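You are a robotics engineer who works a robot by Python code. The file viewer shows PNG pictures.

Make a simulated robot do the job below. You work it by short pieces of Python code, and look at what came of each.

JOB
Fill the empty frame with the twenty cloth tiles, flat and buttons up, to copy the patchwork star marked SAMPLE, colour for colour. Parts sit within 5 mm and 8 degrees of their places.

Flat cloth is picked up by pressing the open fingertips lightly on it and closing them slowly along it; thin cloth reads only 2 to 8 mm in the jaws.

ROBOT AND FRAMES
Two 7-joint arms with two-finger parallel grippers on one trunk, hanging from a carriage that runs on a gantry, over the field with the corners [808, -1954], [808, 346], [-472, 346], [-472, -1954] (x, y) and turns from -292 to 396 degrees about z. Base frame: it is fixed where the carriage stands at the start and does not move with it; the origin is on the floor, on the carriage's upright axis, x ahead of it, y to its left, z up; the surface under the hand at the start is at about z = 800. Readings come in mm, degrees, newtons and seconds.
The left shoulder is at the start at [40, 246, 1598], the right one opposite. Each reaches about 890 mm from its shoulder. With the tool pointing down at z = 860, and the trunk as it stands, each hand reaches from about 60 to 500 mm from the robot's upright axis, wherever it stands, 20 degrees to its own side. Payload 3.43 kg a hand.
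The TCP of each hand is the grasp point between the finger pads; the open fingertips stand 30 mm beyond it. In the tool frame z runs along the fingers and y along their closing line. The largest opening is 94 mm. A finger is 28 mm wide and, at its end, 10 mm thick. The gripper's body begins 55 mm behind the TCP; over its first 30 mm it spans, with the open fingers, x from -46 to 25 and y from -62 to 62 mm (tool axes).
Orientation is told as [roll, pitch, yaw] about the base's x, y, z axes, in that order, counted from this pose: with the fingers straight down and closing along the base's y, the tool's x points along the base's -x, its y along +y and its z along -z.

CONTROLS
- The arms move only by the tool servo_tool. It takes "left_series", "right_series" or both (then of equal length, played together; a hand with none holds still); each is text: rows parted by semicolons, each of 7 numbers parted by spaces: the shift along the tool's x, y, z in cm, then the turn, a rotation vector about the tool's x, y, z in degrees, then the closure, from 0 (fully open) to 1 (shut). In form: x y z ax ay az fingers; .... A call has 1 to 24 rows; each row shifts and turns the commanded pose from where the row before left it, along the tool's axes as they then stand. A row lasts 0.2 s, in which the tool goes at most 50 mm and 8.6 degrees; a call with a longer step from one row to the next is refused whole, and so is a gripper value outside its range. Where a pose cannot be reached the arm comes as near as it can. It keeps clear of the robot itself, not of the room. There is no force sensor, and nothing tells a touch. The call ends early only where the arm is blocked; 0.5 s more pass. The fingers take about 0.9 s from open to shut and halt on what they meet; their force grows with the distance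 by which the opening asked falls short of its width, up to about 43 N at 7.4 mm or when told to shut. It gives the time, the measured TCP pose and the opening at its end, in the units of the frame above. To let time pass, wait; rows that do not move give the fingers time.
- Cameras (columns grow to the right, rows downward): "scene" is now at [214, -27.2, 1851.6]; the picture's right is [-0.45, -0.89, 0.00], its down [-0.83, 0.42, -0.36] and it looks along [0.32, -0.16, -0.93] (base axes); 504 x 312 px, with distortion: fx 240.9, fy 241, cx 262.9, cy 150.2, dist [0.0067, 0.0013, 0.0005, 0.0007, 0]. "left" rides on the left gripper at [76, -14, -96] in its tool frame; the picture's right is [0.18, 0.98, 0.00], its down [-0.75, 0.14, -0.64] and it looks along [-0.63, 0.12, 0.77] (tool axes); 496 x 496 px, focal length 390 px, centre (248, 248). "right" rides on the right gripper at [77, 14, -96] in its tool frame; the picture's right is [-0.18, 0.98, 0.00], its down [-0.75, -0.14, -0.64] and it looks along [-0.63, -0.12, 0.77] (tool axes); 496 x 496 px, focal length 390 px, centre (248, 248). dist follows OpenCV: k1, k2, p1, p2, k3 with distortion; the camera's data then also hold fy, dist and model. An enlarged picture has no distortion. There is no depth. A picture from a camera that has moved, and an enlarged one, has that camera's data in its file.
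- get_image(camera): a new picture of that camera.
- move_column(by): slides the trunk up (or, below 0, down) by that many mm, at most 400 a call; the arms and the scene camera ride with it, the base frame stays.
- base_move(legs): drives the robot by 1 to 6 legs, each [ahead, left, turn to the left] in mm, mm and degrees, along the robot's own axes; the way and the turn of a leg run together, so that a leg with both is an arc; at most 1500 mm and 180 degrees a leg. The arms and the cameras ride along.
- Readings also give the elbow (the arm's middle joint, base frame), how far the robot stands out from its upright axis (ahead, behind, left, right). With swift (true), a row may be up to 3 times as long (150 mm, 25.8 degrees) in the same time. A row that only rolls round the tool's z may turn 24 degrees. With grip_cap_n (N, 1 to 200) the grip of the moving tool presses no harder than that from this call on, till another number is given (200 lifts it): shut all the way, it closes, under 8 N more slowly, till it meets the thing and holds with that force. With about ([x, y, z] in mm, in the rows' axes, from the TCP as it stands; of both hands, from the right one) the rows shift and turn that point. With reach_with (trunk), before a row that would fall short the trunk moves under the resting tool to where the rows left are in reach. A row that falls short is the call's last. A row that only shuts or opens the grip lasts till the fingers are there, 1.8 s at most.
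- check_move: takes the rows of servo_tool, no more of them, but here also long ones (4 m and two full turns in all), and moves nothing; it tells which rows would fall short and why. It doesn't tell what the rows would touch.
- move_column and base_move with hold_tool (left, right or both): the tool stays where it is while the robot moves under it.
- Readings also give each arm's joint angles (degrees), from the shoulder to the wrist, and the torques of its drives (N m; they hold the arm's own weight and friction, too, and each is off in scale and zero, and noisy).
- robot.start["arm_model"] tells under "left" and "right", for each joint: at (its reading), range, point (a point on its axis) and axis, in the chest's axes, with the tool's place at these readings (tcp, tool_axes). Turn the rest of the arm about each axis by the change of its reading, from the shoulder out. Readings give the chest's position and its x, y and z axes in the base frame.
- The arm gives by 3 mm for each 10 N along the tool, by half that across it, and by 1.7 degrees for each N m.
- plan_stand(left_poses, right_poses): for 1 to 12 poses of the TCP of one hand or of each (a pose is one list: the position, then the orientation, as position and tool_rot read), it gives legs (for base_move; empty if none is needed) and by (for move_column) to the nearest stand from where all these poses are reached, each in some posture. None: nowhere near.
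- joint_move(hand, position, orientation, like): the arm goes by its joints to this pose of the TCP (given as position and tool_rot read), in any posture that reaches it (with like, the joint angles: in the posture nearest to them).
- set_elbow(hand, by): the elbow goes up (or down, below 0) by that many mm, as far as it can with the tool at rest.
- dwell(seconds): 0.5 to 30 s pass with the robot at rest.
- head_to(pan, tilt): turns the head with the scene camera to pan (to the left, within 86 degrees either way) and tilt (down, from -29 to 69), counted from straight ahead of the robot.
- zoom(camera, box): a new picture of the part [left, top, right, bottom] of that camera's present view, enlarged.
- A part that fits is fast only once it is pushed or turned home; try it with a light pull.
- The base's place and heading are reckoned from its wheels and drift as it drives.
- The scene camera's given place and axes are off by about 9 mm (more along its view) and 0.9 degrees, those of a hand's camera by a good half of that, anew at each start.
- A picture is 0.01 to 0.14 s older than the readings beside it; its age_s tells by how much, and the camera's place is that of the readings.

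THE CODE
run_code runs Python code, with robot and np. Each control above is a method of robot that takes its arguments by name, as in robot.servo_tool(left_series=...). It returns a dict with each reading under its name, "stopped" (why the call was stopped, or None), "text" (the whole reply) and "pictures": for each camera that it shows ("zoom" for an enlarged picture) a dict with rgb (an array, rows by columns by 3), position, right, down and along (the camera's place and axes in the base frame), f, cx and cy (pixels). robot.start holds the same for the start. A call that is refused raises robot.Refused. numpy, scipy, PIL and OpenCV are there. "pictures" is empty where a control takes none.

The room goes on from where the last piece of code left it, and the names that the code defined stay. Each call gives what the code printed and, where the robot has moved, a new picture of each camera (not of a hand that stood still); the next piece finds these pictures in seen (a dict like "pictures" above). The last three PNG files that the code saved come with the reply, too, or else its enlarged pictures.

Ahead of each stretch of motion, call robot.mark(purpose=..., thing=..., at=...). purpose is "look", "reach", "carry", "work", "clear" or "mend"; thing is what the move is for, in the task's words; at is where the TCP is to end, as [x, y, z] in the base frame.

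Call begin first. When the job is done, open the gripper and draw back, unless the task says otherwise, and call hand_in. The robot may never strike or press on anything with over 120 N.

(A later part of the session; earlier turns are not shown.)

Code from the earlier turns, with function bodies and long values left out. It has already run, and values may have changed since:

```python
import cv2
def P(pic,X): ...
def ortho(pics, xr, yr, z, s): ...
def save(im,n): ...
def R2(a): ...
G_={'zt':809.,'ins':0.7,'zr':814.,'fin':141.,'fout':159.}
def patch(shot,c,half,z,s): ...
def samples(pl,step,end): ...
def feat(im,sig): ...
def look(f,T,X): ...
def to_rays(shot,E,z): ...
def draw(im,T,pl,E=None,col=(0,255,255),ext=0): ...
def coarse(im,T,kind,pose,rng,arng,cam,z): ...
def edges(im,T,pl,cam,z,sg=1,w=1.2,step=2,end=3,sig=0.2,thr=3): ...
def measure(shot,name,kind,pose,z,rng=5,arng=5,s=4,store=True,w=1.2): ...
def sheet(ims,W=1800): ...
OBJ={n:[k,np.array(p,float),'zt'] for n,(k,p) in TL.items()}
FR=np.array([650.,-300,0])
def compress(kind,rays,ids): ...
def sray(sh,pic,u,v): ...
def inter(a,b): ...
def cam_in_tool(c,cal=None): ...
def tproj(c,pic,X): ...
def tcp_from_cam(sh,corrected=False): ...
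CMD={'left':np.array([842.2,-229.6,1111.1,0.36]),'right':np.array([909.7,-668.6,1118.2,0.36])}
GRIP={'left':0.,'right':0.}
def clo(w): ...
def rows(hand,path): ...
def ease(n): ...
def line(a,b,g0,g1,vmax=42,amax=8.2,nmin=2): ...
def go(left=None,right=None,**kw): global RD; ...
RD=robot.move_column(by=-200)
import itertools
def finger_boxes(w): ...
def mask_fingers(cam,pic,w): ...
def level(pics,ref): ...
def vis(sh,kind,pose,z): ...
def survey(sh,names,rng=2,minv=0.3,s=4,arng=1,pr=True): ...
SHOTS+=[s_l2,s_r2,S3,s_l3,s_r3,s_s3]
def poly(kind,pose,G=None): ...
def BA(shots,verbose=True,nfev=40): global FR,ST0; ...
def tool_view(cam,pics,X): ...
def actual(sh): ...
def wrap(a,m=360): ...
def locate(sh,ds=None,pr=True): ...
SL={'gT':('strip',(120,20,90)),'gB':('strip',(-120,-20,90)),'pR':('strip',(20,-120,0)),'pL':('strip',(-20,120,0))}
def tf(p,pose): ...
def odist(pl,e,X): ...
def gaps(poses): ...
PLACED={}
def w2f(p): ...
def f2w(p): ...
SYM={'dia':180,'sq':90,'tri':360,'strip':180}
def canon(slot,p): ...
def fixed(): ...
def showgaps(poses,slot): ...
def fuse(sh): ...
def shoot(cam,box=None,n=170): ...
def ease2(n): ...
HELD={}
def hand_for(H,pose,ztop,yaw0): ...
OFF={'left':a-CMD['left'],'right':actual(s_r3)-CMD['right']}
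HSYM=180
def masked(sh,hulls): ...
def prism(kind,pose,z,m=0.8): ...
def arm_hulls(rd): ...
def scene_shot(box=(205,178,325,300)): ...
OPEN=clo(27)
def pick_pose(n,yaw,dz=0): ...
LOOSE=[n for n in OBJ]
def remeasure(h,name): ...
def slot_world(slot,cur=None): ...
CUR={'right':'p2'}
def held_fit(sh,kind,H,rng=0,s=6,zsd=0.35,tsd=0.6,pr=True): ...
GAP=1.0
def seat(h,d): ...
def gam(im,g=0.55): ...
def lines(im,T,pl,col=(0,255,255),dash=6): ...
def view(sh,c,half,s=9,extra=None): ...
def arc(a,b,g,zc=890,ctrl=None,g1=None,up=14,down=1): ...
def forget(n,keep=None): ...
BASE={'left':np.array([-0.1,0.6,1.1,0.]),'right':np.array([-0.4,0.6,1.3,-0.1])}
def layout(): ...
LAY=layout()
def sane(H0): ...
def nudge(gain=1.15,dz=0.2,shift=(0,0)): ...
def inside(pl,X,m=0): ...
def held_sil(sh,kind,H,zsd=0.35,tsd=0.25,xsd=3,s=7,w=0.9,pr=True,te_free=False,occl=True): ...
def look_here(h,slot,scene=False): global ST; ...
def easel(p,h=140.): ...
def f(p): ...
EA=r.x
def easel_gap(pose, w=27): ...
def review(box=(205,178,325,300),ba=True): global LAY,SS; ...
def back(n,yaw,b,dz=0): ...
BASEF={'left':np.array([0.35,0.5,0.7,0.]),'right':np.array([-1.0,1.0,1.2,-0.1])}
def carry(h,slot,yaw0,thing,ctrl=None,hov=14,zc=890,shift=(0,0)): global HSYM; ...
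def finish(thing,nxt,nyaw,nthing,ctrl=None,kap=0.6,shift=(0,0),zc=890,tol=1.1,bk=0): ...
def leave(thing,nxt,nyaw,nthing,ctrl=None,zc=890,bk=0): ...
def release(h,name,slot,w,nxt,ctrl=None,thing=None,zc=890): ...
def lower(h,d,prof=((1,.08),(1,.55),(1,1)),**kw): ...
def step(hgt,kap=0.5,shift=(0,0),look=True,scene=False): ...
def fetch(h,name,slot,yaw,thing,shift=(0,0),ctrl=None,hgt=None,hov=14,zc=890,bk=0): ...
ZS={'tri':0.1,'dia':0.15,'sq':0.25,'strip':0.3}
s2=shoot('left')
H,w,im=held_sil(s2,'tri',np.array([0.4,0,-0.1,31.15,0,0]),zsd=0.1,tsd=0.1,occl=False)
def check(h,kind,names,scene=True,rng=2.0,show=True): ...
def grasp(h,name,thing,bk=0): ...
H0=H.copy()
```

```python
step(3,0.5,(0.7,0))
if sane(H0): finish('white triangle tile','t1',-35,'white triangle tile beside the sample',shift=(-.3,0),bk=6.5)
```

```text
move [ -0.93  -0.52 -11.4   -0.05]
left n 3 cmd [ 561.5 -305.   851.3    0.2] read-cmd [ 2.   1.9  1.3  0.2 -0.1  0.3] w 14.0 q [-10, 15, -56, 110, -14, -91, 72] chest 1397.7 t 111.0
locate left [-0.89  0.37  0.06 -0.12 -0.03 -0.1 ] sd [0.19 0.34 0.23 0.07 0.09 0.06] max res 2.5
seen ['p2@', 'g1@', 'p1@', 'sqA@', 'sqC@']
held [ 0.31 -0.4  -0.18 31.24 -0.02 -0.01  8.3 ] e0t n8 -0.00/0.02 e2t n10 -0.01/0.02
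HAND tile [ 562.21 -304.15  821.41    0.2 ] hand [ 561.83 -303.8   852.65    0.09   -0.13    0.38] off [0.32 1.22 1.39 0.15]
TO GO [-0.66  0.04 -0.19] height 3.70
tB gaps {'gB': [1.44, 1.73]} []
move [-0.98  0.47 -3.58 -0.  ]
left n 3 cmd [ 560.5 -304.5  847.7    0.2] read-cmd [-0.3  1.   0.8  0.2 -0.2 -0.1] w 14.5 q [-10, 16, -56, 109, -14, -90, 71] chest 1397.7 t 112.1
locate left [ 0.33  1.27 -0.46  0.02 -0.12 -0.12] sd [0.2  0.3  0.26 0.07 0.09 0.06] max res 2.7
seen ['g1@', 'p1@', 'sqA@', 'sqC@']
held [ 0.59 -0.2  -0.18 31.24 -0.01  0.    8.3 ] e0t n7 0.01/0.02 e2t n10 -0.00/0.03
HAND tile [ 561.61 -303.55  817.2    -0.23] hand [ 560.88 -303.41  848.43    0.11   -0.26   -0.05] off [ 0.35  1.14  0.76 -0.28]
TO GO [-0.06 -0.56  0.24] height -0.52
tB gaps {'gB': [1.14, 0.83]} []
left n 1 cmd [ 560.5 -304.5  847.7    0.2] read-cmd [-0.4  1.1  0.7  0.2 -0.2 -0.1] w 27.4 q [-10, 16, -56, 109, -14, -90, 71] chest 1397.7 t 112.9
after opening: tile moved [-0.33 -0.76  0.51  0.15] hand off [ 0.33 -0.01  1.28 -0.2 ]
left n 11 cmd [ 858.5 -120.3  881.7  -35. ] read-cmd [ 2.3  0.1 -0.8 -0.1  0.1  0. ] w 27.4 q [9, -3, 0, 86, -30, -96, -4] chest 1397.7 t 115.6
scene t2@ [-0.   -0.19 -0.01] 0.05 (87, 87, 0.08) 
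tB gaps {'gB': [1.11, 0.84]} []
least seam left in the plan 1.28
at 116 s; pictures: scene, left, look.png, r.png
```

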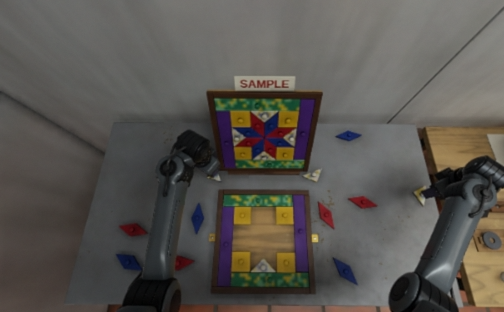

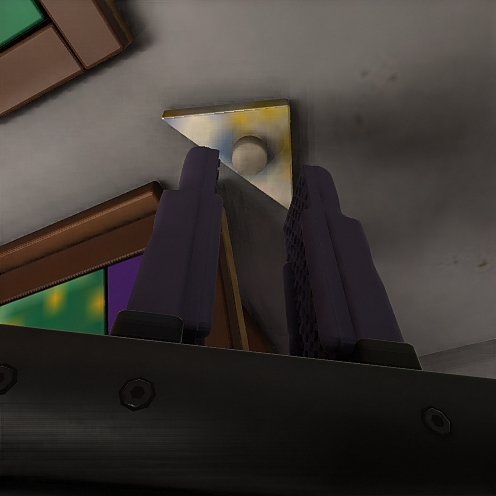

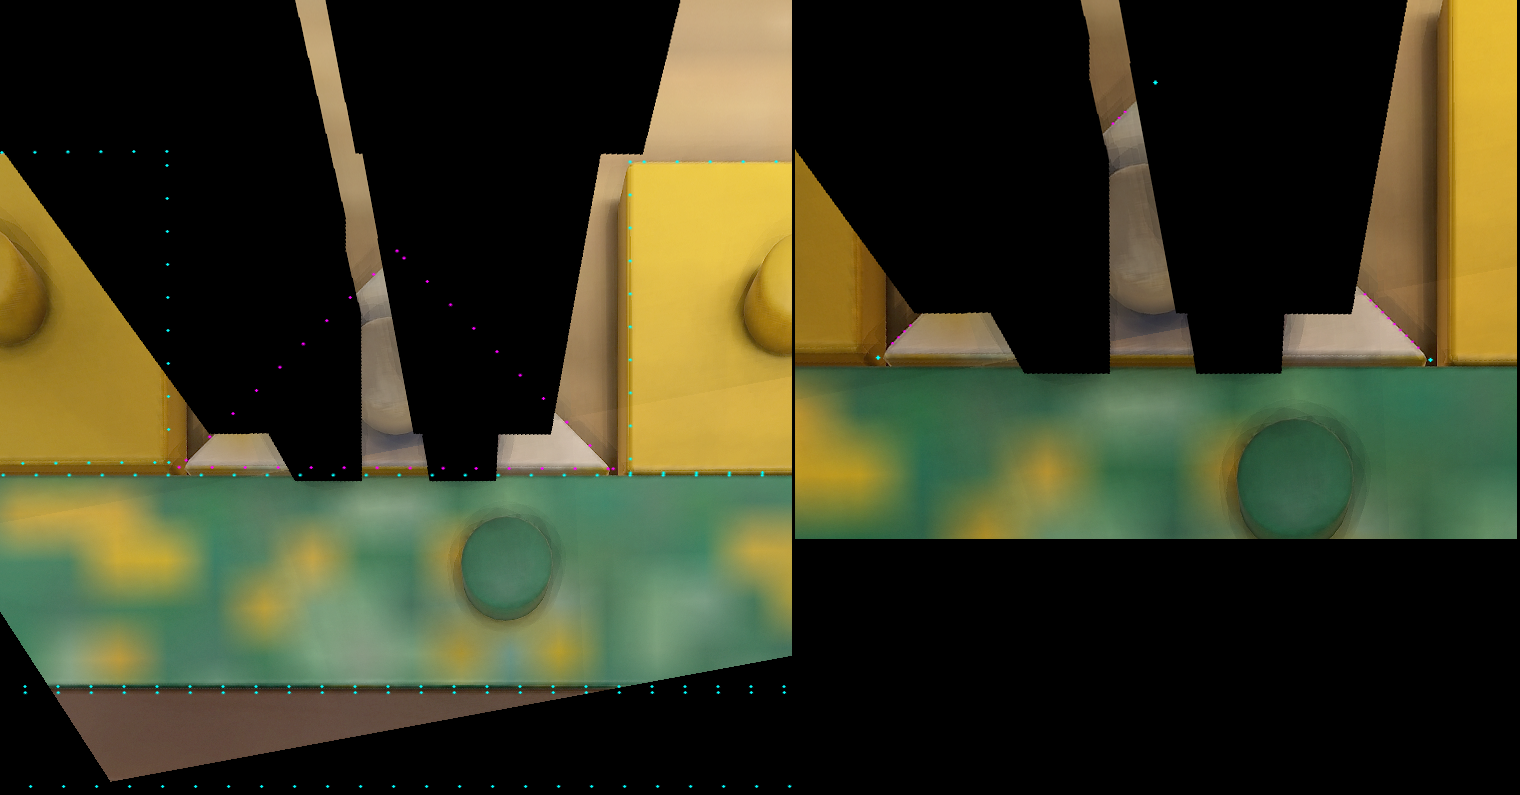

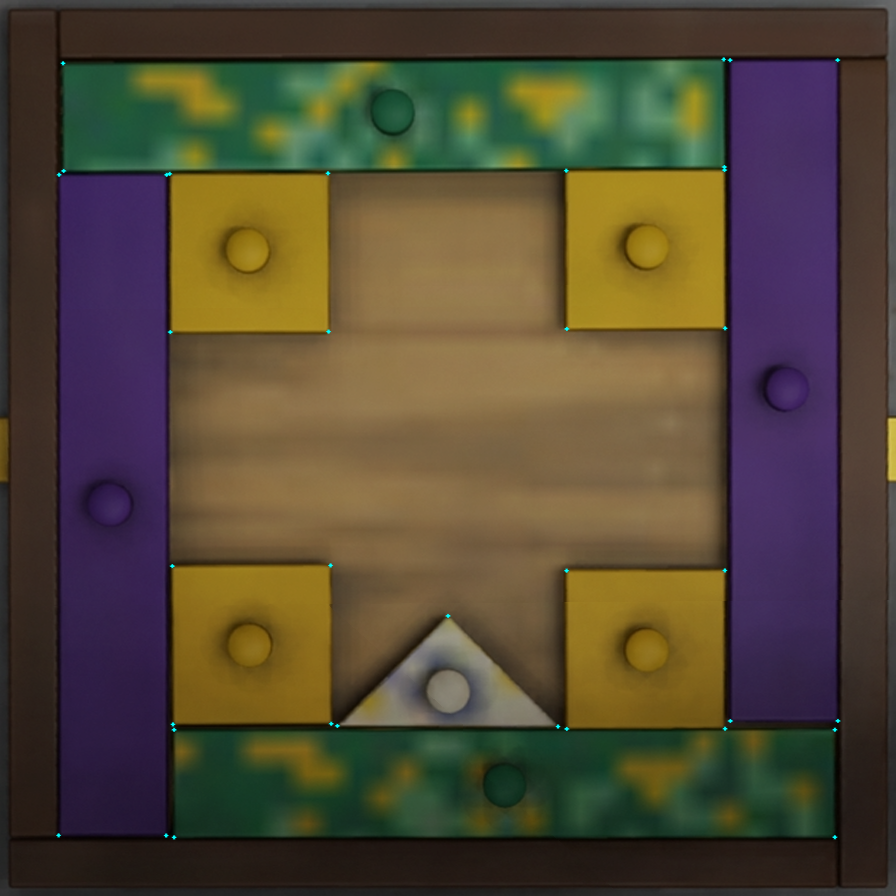

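```python
def register(sm,c,s=6,half=115,pr=True):
    z=G_['zf']; p0=sm.pose()[0]
    if getattr(sm,'cmd',None) is not None:   # lean a little on the commanded pose
        sm.d[:3]=0.25*((sm.cmd+BASEF[sm.cam])[:3]-tcp_from_cam(sm)[:3])
    dprior=sm.d.copy(); items=[(n,*OBJ[n][:2]) for n in PLACED.values()]+[('fin','fin',FR),('fout','fout',FR)]
    for it in range(3):
        im,T=patch(sm,c,half,z,s); f=feat(im,1.1); imf=im.astype(np.float32); p,R=sm.pose()
        Q=[];N=[];I=[];K=[]
        for j,(n,k,ps) in enumerate(items):
            pts,nr,ids=samples(poly(k,ps),2,3); nr=nr*(-1 if k=='fin' else 1)
            ok=(((p[:2]-pts)*nr).sum(1)/(p[2]-z)<-0.03)&(abs(pts-c).max(1)<half-4)
            Q.append(pts[ok]);N.append(nr[ok]);I.append(ids[ok]);K.append(np.full(ok.sum(),j))
        Q,N,I,K=map(np.concatenate,(Q,N,I,K)); tg=N[:,::-1]*[1,-1]; ok=np.ones(len(Q),bool)
        for n,k,ps in items[:-2]:
            for hh in(0,5,10.5): ok&=np.linalg.norm(Q-(p[:2]+(ps[:2]-p[:2])*(p[2]-z)/(p[2]-z-hh)),axis=1)>9.8
        m=2.6 if it==0 else 1.4
        for u in(-m,m):
            for v in(-m,m): ok&=look(imf,T,Q+N*u+tg*v).sum(-1)>2
        Q,N,I,K,tg=Q[ok],N[ok],I[ok],K[ok],tg[ok]
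        if it==0:
            D=np.stack(np.meshgrid(*[np.arange(-1.8,1.81,.15)]*2),-1).reshape(-1,2); X=Q[None]+D[:,None]
            sc_=np.sqrt(np.minimum(np.linalg.norm(look(f,T,X+N*.3)-look(f,T,X-N*.3),axis=-1),60)).mean(1)*np.exp(-(D**2).sum(1)/60)
            sm.d[:2]-=D[sc_.argmax()]; continue
        w=0.7 if it==1 else 0.55; ts=np.arange(-w-.2,w+.21,0.05)
        prf=sum(look(f,T,(Q+tg*u)[:,None]+N[:,None]*ts[None,:,None]) for u in(-.6,0,.6))/3
        g=np.linalg.norm(prf[:,8:]-prf[:,:-8],axis=-1); tt=ts[4:-4]; kk=g.argmax(1); ok=(g.max(1)>4)&(kk>0)&(kk<len(tt)-1)
        E=Q+N*tt[kk][:,None]; sm.obs.clear(); rep=[]
        for j,(n,k,ps) in enumerate(items):
            sel=ok&(K==j)
            for e in np.unique(I[K==j]):
                a=sel&(I==e); tot=((K==j)&(I==e)).sum()
                if a.sum()<max(5,0.5*tot):
                    sel&=I!=e
                    if tot>=8: rep.append('%s/%d lost'%(n,e))
                    continue
                med=np.median(tt[kk][a]); sel&=~(a&(abs(tt[kk]-med)>0.3))
                if abs(med)>0.25: rep.append('%s/%d %.2f'%(n,e,med))
            if sel.sum()>=5: sm.obs[n]=(k,to_rays(sm,E[sel],z),I[sel])
        locate(sm,pr=pr and it==2)
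    if pr: print('edges',sum(len(np.unique(o[2])) for o in sm.obs.values()),'odd:',rep)
def check(h,kind,names,scene=True,rng=2.0,show=True):
    sh=shoot(h); H=HELD[h]; zs=ZS[kind]*0.5
    H,w,im=held_sil(sh,kind,H,zsd=zs,xsd=0.5,tsd=0.15,pr=False)
    sm=masked(sh,[prism(kind,w[[0,1,3]],w[2],0.2)]); register(sm,w[:2]); sh.d=sm.d
    H,w,im=held_sil(sh,kind,HELD[h],zsd=zs,xsd=0.5,tsd=0.15); t=tcp_from_cam(sh,True); sh.im=im
    print('HAND tile',w.round(2),'hand',t.round(2),'off',(actual(sh)-CMD[h]).round(2))
    return sh,sm,H,w,None
def release(h,name,slot,w,nxt,ctrl=None,thing=None,zc=890):
    robot.mark(purpose='clear',thing=thing,at=[float(CMD[h][0]),float(CMD[h][1]),float(CMD[h][2]+14)])
    go(**{h:[np.r_[CMD[h],OPEN]]})
    OBJ[name+'@']=[OBJ[name][0],np.array(w)[[0,1,3]],'zf']; PLACED[slot]=name+'@'; LOOSE.remove(name)
    pa=arc(CMD[h],nxt[0],OPEN,ctrl=ctrl,zc=zc,down=0)
    ck=robot.check_move(**{h+'_series':rows(h,pa)})['text']
    if 'every row' not in ck: print(ck); return False
    robot.mark(purpose='reach',thing=nxt[1],at=[float(v) for v in nxt[0][:2]]+[G_['zt']+30+GAP])
    go(**{h:pa}); return True
fetch('right','t4','tR',45,'white triangle tile',shift=(0,1.5))
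```

```text
right t4 [-0.02 -0.93 -0.28] -0.04 (66, 87, 0.07) vis 0.76 
locate right [-0.05  0.58  0.16  0.06 -0.01  0.06] sd [0.37 0.33 0.47 0.1  0.1  0.11] max res 0.5
tile [ 794.12 -852.53   71.56] model [ 794.09 -852.48   71.78] off [-0.51  2.08 -0.36  0.49]
right n 5 cmd [ 794.5 -853.6  840.3   26.7] read-cmd [ 0.8  1.3 -0.6  0.   0.   0. ] w 14.5 q [12, 9, 38, 73, 6, -87, -71] chest 1397.7 t 118.0
expected [-0.8   0.01 45.08 30.5   0.    0.  ]
held [-0.76 -0.02 44.82 30.54  0.01  0.02  8.3 ] e0t n17 -0.05/0.04 e1b n30 -0.05/0.14 e2t n6 -0.01/0.25
right n 17 cmd [ 649.  -389.5  861.8   45.3] read-cmd [-1.5 -0.5  0.4 -0.2  0.  -0. ] w 14.5 q [-15, 13, -38, 112, 12, -92, -17] chest 1397.3 t 121.8
locate right [ 0.58 -0.28  0.16  0.02 -0.08  0.06] sd [0.26 0.29 0.26 0.1  0.09 0.06] max res 0.9
edges 5 odd: []
held [-0.92  0.06 44.75 30.55  0.05  0.07  8.3 ] e0t n17 -0.06/0.04 e1b n30 -0.05/0.03 e2t n6 -0.07/0.05
HAND tile [ 647.64 -390.04  831.73   90.13] hand [ 648.22 -389.38  862.29   -0.23   -0.08   45.38] off [-0.82  0.1   0.48  0.07]
TO GO [-0.13 -0.48 -0.1 ] height 13.98
tR gaps {'pR': [1.41, 1.56]} []
at 122 s; pictures: scene, right, look.png
```

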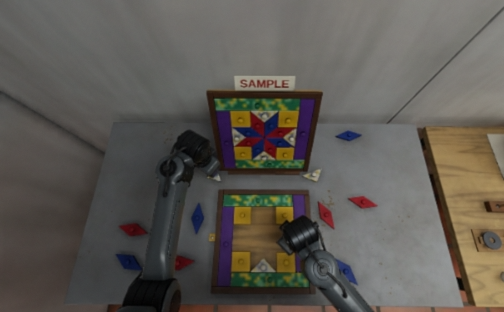

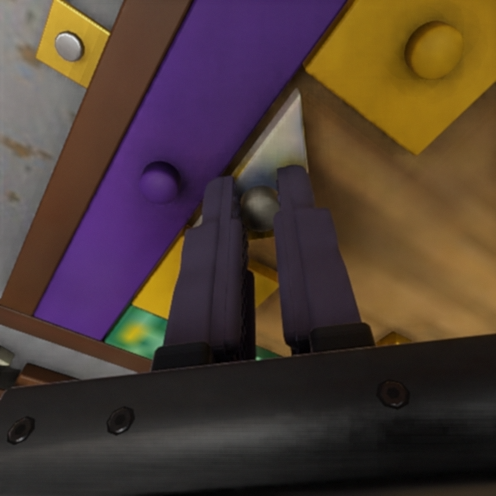

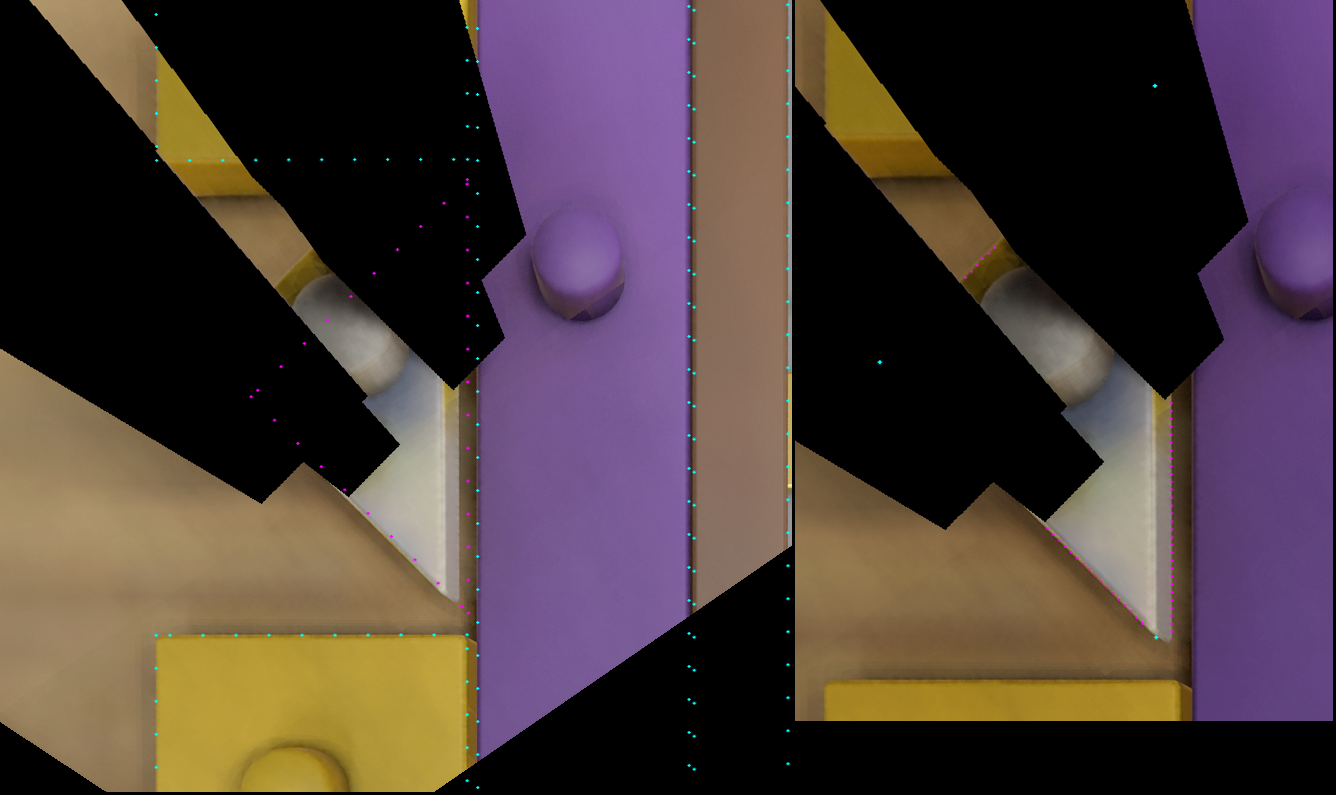

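```python
H0=HELD['right'].copy()
step(3,0.5,(0,0.6))
if sane(H0): finish('white triangle tile','t3',35,'white triangle tile beside the sample',shift=(0,-.3),bk=6.5)
```

```text
move [ -0.04  -0.34 -11.34  -0.  ]
right n 3 cmd [ 649.  -389.8  850.5   45.3] read-cmd [-2.   0.7  0.2 -0.2  0.   0.2] w 14.5 q [-16, 13, -38, 111, 12, -90, -17] chest 1397.3 t 122.7
locate right [ 0.4   0.12 -0.13  0.02 -0.01 -0.04] sd [0.25 0.27 0.24 0.1  0.09 0.06] max res 0.4
edges 5 odd: []
held [-0.74  0.01 44.84 30.55  0.02  0.03  8.3 ] e0t n17 0.01/0.03 e2t n6 0.03/0.27
HAND tile [ 647.1  -389.84  820.68   90.28] hand [ 647.53 -389.26  851.24   -0.2    -0.05   45.44] off [-1.47  0.55  0.77  0.13]
TO GO [ 0.41 -0.69 -0.25] height 2.94
tR gaps {'pR': [1.51, 1.87]} []
move [ 0.13 -1.26 -3.49 -0.05]
right n 3 cmd [ 649.1 -391.1  847.    45.3] read-cmd [-1.8  0.3  0.7 -0.2  0.   0.2] w 14.1 q [-16, 13, -38, 110, 12, -90, -17] chest 1397.3 t 123.4
locate right [ 0.38 -0.12  0.    0.01  0.   -0.02] sd [0.24 0.26 0.24 0.1  0.09 0.06] max res 0.5
edges 5 odd: []
held [-0.77  0.01 44.8  30.55  0.01  0.01  8.3 ] e0t n16 0.00/0.04 e2t n5 0.01/0.02
HAND tile [ 647.   -390.8   817.7    90.22] hand [ 647.45 -390.2   848.25   -0.21   -0.05   45.42] off [-1.68  0.87  1.28  0.16]
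TO GO [ 0.51  0.27 -0.19] height -0.05
tR gaps {'pR': [0.59, 0.87]} []
right n 1 cmd [ 649.1 -391.1  847.    45.3] read-cmd [-1.7  0.4  0.7 -0.2  0.   0.2] w 26.6 q [-16, 13, -38, 110, 12, -90, -17] chest 1397.3 t 124.4
right n 9 cmd [ 855.7 -487.9  881.6   35. ] read-cmd [-0.3  2.2  0.8  0.1 -0.1  0.3] w 26.6 q [7, 0, -10, 89, 9, -96, -33] chest 1397.3 t 126.7
scene t4@ [0.37 0.16 0.11] 0.13 (89, 87, 0.11) 
tR gaps {'pR': [0.66, 1.14]} []
least seam left in the plan 1.29
at 127 s; pictures: scene, right, look.png, r.png
```

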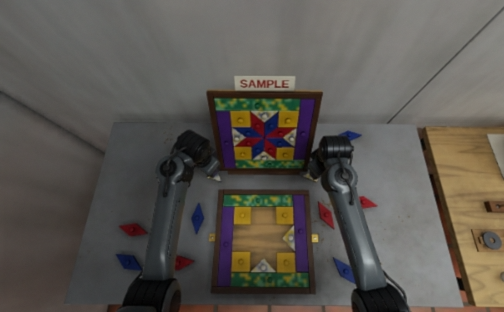

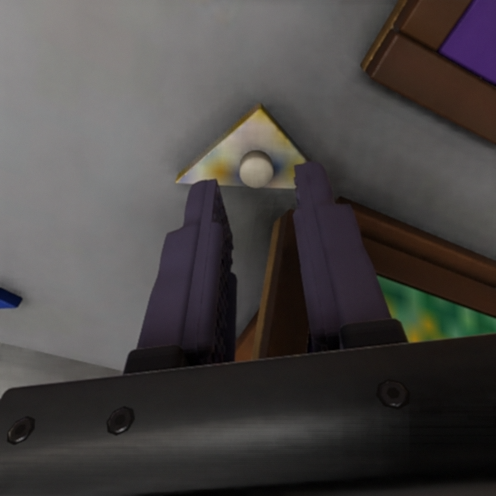

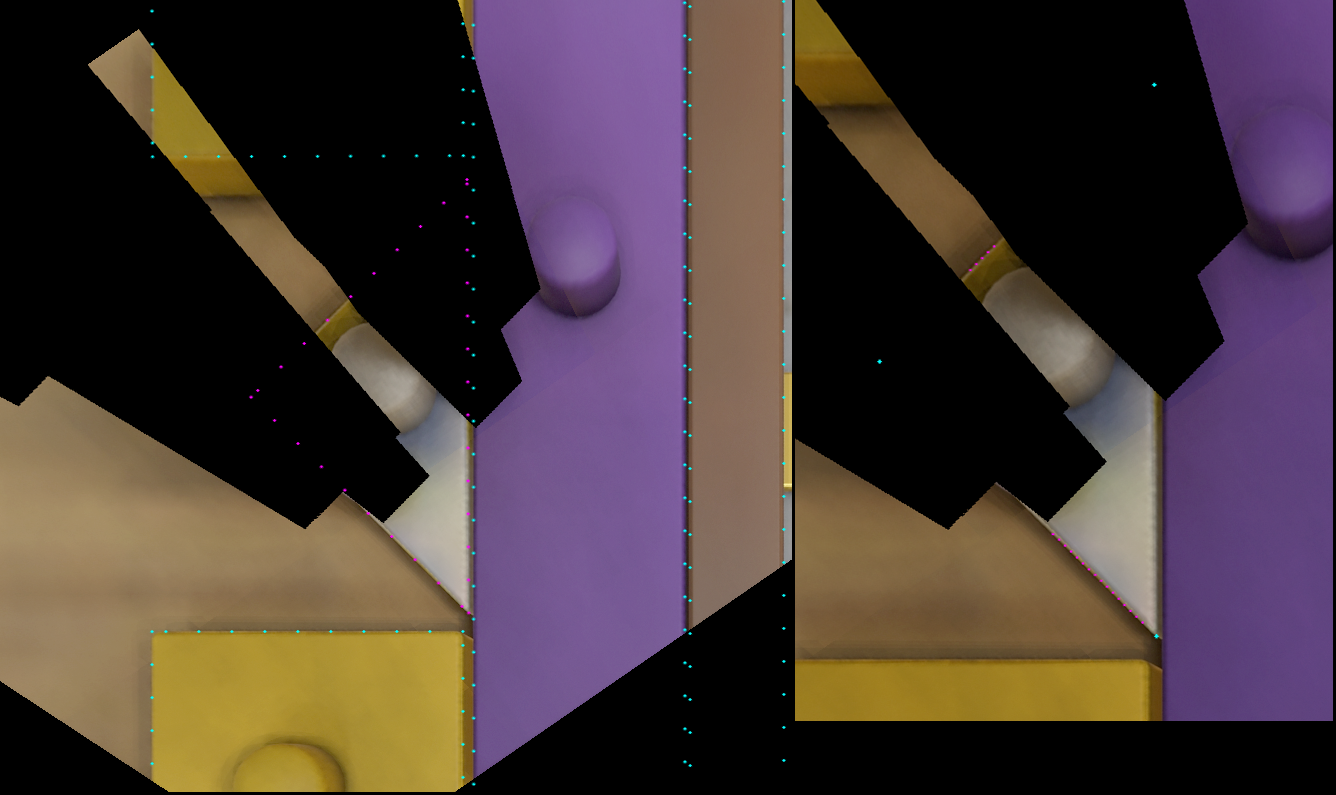

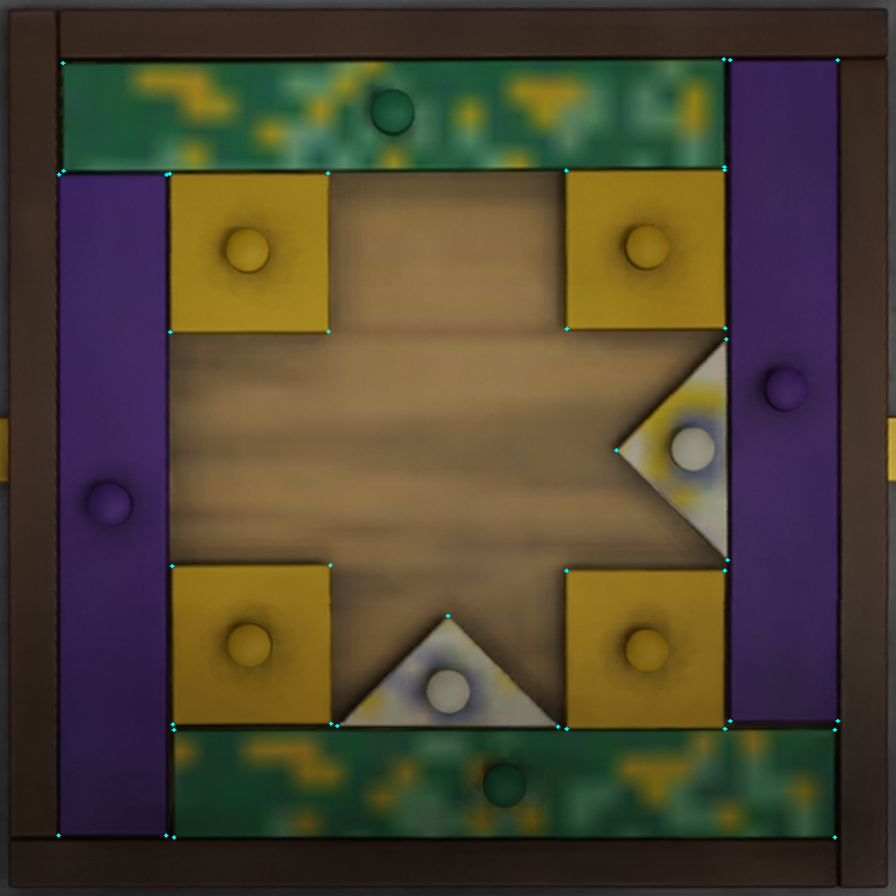

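```python
ims=[]
for h in('left','right'):
    sh=shoot(h); p,R=sh.pose(); pic=dict(sh.ref,position=p,right=R[:,0],down=R[:,1],along=R[:,2]); im=cv2.resize(gam(sh.ref['rgb'],.7),None,fx=1.7,fy=1.7,interpolation=cv2.INTER_CUBIC)
    for hh in(157,140):
        E=easel(EA,hh)
        for a,b in zip(E,np.roll(E,-1,0)):
            X=a+(b-a)*np.linspace(0,1,60)[:,None]; X=X[(X-p)@R[:,2]>30]
            for u in P(pic,X)*1.7:
                if abs(u).max()<2000: cv2.circle(im,(int(u[0]),int(u[1])),1,(0,255,255),-1)
    ims.append(im[:600])
save(sheet(ims),'easel.png')
for n,y,b,c in(('t1',-35,np.r_[728,-307,863,28.5],(770,-120)),('t3',35,np.r_[649,-224,863,103.7],(760,-480))):
    a=back(n,y,6.5); print(n,easel_gap(a),[float(easel_gap(q,15).min()) for q in arc(a,b,1,ctrl=c)])
```

```text
t1 [ 11.1  12.6   8.9  17.1 104.3] [12.2, 23.7, 43.1, 61.7, 79.7, 96.6, 108.1, 115.3, 117.3, 118.5, 115.0, 111.5, 108.7, 107.1]
t3 [ 12.3  13.7  10.   18.3 105.3] [13.3, 25.9, 41.9, 56.2, 81.0, 104.0, 126.0, 147.6, 169.0, 182.6, 190.6, 189.7, 186.2, 183.4, 181.8]
at 127 s; pictures: easel.png
```

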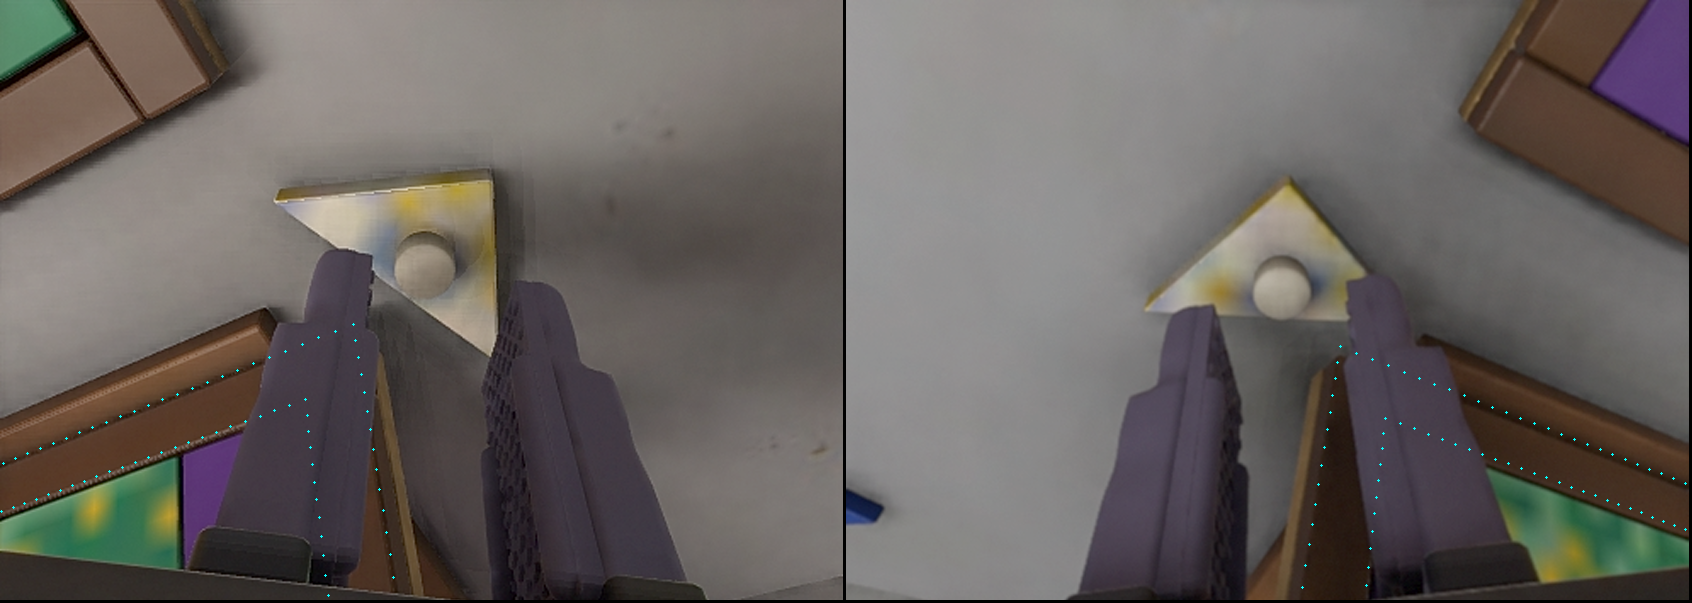

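```python
fetch('left','t1','tT',28,'white triangle tile beside the sample',shift=(-1.5,0),ctrl=(770,-120),bk=6.5)
```

```text
left t1 [ 0.22  0.05 -0.08] -0.03 (62, 87, 0.03) vis 0.78 
left fout [ 2.44 -1.09 -0.02] 0.0 (19, 312, 0.14) vis 0.06 
locate left [-0.3   0.03  0.29 -0.    0.02 -0.03] sd [0.35 0.33 0.47 0.1  0.1  0.1 ] max res 3.8
tile [ 863.65 -123.6   116.31] model [ 863.67 -123.59  116.44] off [1.51 0.1  0.13 0.02]
left n 5 cmd [ 857.9 -120.3  840.2  -35. ] read-cmd [ 1.4  0.2 -0.5 -0.1  0.1  0. ] w 14.0 q [10, 0, -4, 79, -29, -89, -3] chest 1397.3 t 129.0
expected [  4.82  -0.53 151.41  30.53   0.     0.  ]
held [  5.42   0.17 151.02  30.53  -0.     0.02   8.3 ] e0b n30 -0.02/0.22 e1t n11 -0.01/0.03
left n 15 cmd [ 727.  -307.6  862.    29.3] read-cmd [-0.2  0.6 -0.1 -0.1  0.  -0. ] w 14.0 q [0, 0, -41, 94, 4, -94, 66] chest 1397.3 t 132.3
locate left [0.11 0.13 0.45 0.14 0.07 0.07] sd [0.3  0.25 0.3  0.09 0.09 0.1 ] max res 1.1
edges 5 odd: ['sqD@/3 0.45']
held [  5.48   0.53 151.09  30.53   0.    -0.     8.3 ] e0b n31 -0.00/0.03 e1t n11 -0.01/0.01
HAND tile [ 731.8  -303.66  832.31 -179.53] hand [ 727.27 -306.83  862.83    0.     -0.05   29.38] off [0.25 0.74 0.85 0.04]
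TO GO [ 1.71 -0.6  -0.12] height 14.57
tT gaps {'gT': [2.6, 2.8]} []
at 132 s; pictures: scene, left, look.png
```

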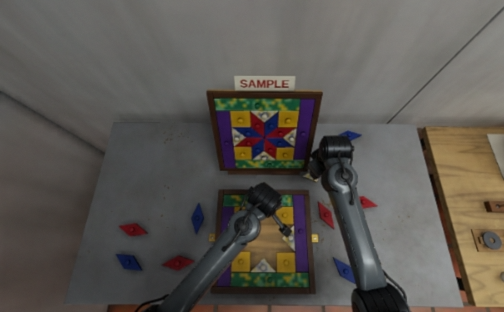

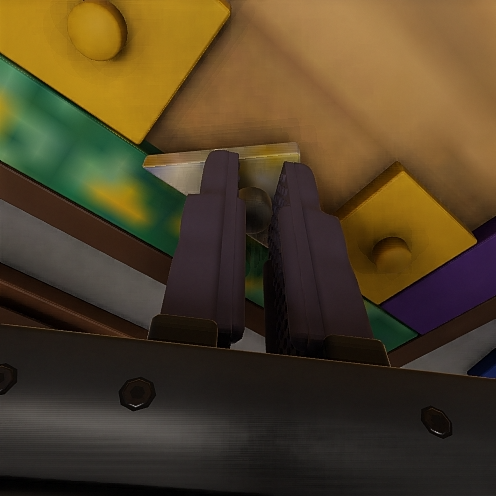

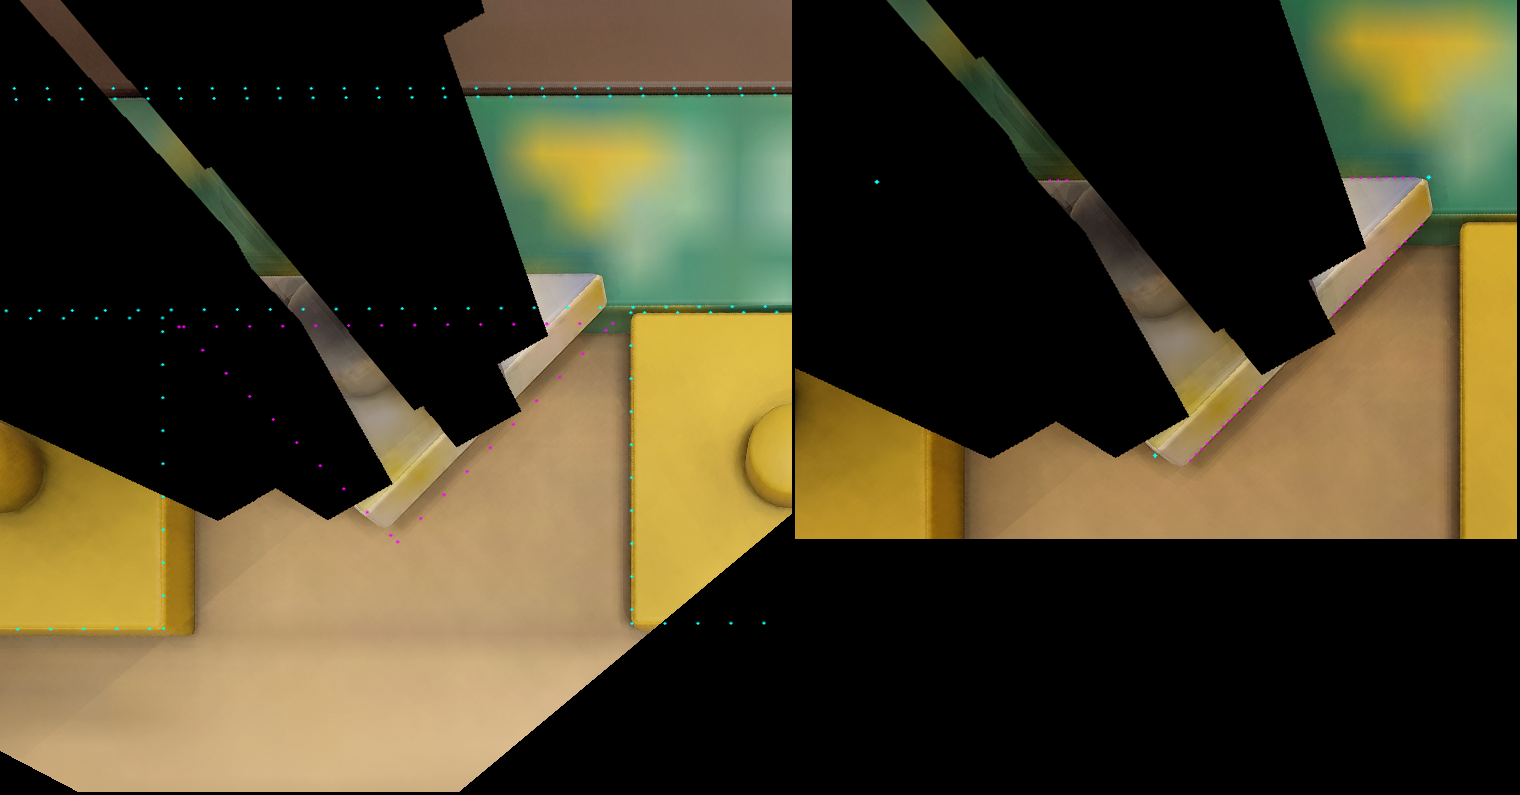

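```python
H0=HELD['left'].copy()
step(3,0.5,(-0.6,0))
if sane(H0): finish('white triangle tile','rL2',OBJ['rL2'][1][2]-90,'red diamond tile',shift=(0.4,0))
```

```text
move [  1.06  -0.48 -11.5   -0.  ]
left n 3 cmd [ 728.1 -308.1  850.5   29.3] read-cmd [-0.3  1.5  0.3 -0.1  0.  -0. ] w 14.0 q [0, 0, -40, 92, 4, -92, 66] chest 1397.3 t 133.2
locate left [0.73 0.14 0.14 0.05 0.02 0.07] sd [0.31 0.24 0.29 0.09 0.09 0.1 ] max res 1.3
edges 5 odd: []
held [  5.49   0.43 151.16  30.53  -0.    -0.     8.3 ] e0b n30 0.00/0.01 e1t n10 0.00/0.00
HAND tile [ 732.44 -304.14  820.44 -179.43] hand [ 727.83 -307.24  850.96    0.     -0.1    29.41] off [-0.25  0.81  0.48  0.08]
TO GO [ 1.07 -0.13 -0.22] height 2.71
tT gaps {'gT': [1.89, 2.22]} []
move [ 1.11  0.06 -3.14 -0.02]
left n 3 cmd [ 729.2 -308.   847.3   29.3] read-cmd [ 0.5  1.5  0.8 -0.1  0.  -0. ] w 14.4 q [0, 0, -40, 92, 3, -91, 66] chest 1397.4 t 134.1
locate left [ 0.5  -0.13  0.1  -0.02 -0.05  0.02] sd [0.29 0.26 0.41 0.1  0.1  0.11] max res 1.3
edges 4 odd: ['g2@/2 0.25', 'sqB@/0 lost']
held [  5.58   0.33 151.17  30.53  -0.    -0.01   8.3 ] e0b n30 -0.00/0.04 e1t n11 0.00/0.02
HAND tile [ 734.28 -303.96  817.78 -179.46] hand [ 729.53 -306.89  848.31   -0.19   -0.02   29.37] off [0.34 1.1  0.97 0.05]
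TO GO [-0.77 -0.31 -0.19] height 0.05
tT gaps {'gT': [0.07, 0.36]} []
left n 1 cmd [ 729.2 -308.   847.3   29.3] read-cmd [ 0.9  1.1  0.4 -0.2  0.  -0. ] w 26.7 q [0, 0, -40, 92, 3, -91, 66] chest 1397.3 t 134.9
left n 13 cmd [670.9 128.1 881.8 -12.5] read-cmd [ 0.9  1.9  0.1 -0.3  0.2 -0.2] w 26.7 q [-7, -12, 45, 110, -24, -97, -35] chest 1397.0 t 138.0
scene t1@ [-0.15  0.43  0.02] 0.04 (87, 87, 0.08) 
tT gaps {'gT': [0.27, 0.6]} []
least seam left in the plan 1.31
at 138 s; pictures: scene, left, look.png, r.png
```

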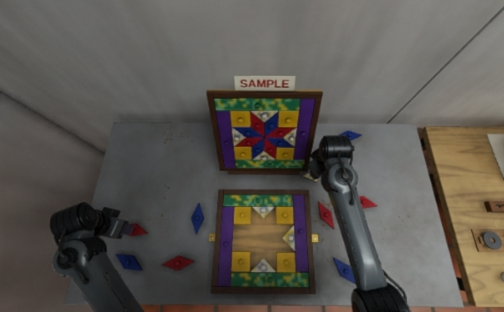

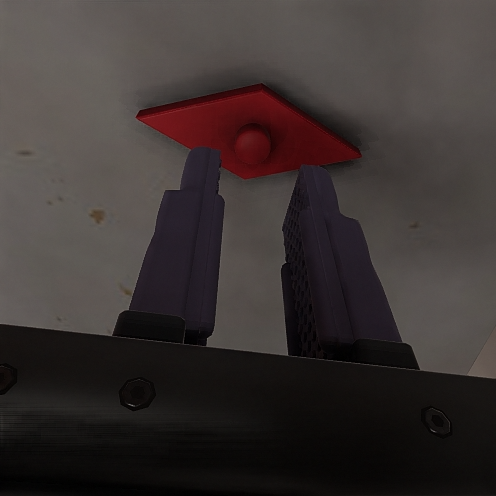

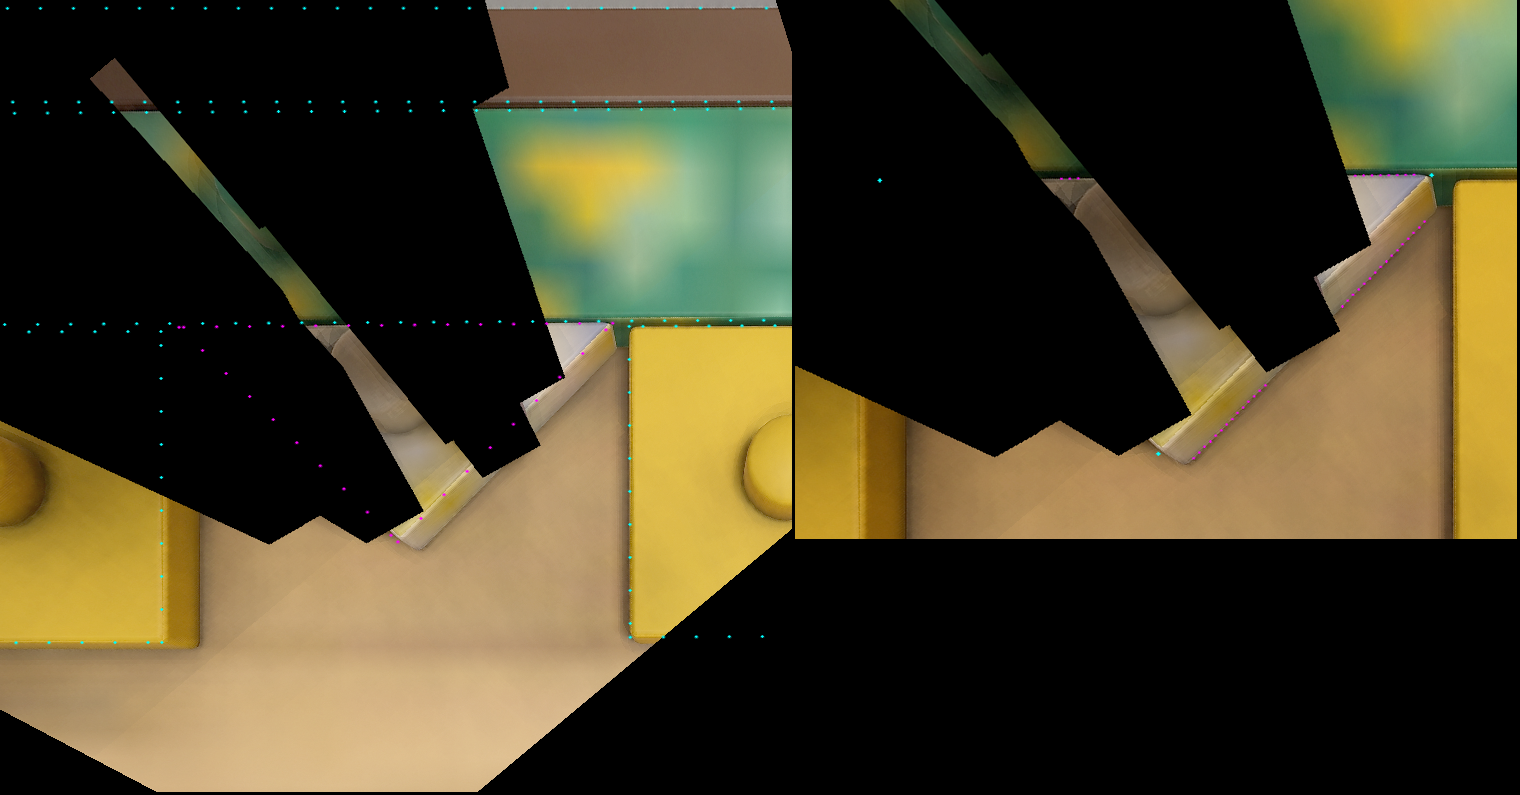

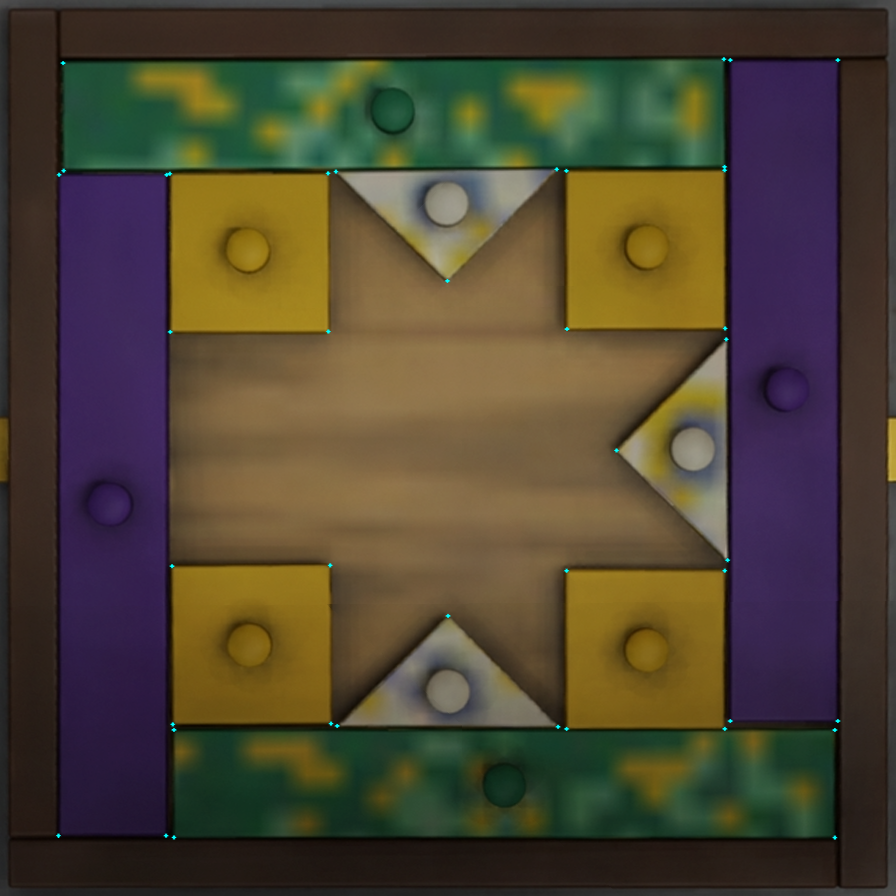

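```python
LASTQ={}
def review(box=(205,178,325,300),ba=True):
    global LAY,SS
    ss=scene_shot(box); survey(ss,['fin','fout']+list(PLACED.values())+LOOSE,rng=0,s=4,pr=False,minv=0.4); locate(ss,pr=False)
    survey(ss,['fin','fout']+LOOSE,rng=0,s=4,pr=False,minv=0.4)
    for n in PLACED.values():
        k,p,_=OBJ[n]; v=vis(ss,k,p,G_['zf'])
        if v<0.5: ss.obs.pop(n,None); print(n,'hidden'); continue
        q,g,st,im=measure(ss,n,k,p,G_['zf'],rng=0,s=5,w=0.9)
        if st[0]<0.8*v*st[1] or abs(g)>0.45:
            best=(st[0],q)
            for dx,dy in itertools.product((-1.3,0,1.3),repeat=2):
                q2,g2,st2,_=measure(ss,n,k,p+[dx,dy,0],G_['zf'],rng=0,s=5,w=0.9)
                if st2[0]>best[0]+3 and abs(g2)<0.45: best=(st2[0],q2)
            q,g,st,im=measure(ss,n,k,best[1],G_['zf'],rng=0,s=5,w=0.9)
        p0=LASTQ.get(n,p); d=q-p0; mv=np.linalg.norm(poly(k,q)-poly(k,p0),axis=1).max()>0.45 and v>0.9
        if v>0.9: LASTQ[n]=q
        if mv or n==list(PLACED.values())[-1] or st[0]<0.7*v*st[1]: print('scene',n,d.round(2),round(g,2),st,'MOVED' if mv else '')
        if mv: forget(n); OBJ[n][1]=q
    SHOTS.append(ss); SS=ss
    if ba: BA(SHOTS,verbose=False,nfev=8)
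    LAY=layout(); showgaps(fixed(),list(PLACED)[-1])
    if len(PLACED)<20: print('least seam left in the plan %.2f'%min(g.min() for (A,B),g in gaps(LAY) if A!='fin' and not(A in PLACED and B in PLACED) and 'dia' in(SL[A][0],SL[B][0])))
    im=ortho(ss.cpics(),(FR[0]-160,FR[0]+160),(FR[1]-160,FR[1]+160),G_['zf'],2.8); T=(FR[0]+160,FR[1]+160,2.8)
    for n in PLACED.values(): draw(im,T,poly(*OBJ[n][:2]))
    save(im,'r.png'); return ss
review()
fetch('right','t3','tL',103.7,'white triangle tile beside the sample',shift=(0,-1.5),ctrl=(760,-480),bk=6.5)
```

```text
scene g2@ [ 0.3   0.04 -0.08] -0.01 (129, 134, 0.13) MOVED
scene t1@ [ 0.02 -0.    0.02] 0.05 (87, 87, 0.09) 
tT gaps {'gT': [0.53, 0.94]} []
least seam left in the plan 1.32
right t3 [-0.66  0.27 -0.06] -0.03 (57, 87, 0.13) vis 0.64 
right fout [ 0.84  0.93 -0.01] -0.0 (22, 312, 0.1) vis 0.07 
locate right [ 0.19 -0.54  0.17 -0.08 -0.14  0.23] sd [0.35 0.34 0.45 0.1  0.1  0.09] max res 3.1
tile [ 860.47 -483.84 -158.44] model [ 860.55 -483.69 -158.72] off [-1.25  1.63  1.29  0.23]
right n 5 cmd [ 855.9 -488.4  839.8   35. ] read-cmd [-0.4  0.8  0.6  0.  -0.1 -0.1] w 14.0 q [7, -1, -9, 82, 8, -89, -34] chest 1397.0 t 140.2
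expected [   7.06   -0.28 -193.6    30.51    0.      0.  ]
held [   7.34   -2.29 -193.77   30.43   -0.     -0.03    8.3 ] e0b n9 0.02/0.03 e1t n6 0.17/0.30 e2b n4 0.06/0.41
right n 15 cmd [ 648.3 -227.8  861.6  103.9] read-cmd [-0.3  2.  -0.2 -0.1  0.1 -0. ] w 14.1 q [0, 0, -53, 94, -8, -94, -42] chest 1397.7 t 143.7
locate right [ 0.09 -1.09 -0.08 -0.08  0.06  0.07] sd [0.35 0.26 0.19 0.08 0.07 0.07] max res 2.2
edges 8 odd: ['g2@/3 0.25', 'fout/0 -0.30']
held [   7.38   -2.29 -193.86   30.42   -0.     -0.06    8.3 ] e0b n9 0.01/0.03 e1t n6 0.15/0.26 e2b n4 0.06/0.35
HAND tile [ 648.02 -218.74  831.55  -89.88] hand [ 647.56 -226.4   861.99   -0.      0.1   103.99] off [-0.7   1.41  0.38  0.07]
TO GO [-0.28  1.11 -0.07] height 13.89
tL gaps {'pL': [1.94, 2.16]} []
at 144 s; pictures: scene, right, r.png, look.png
```

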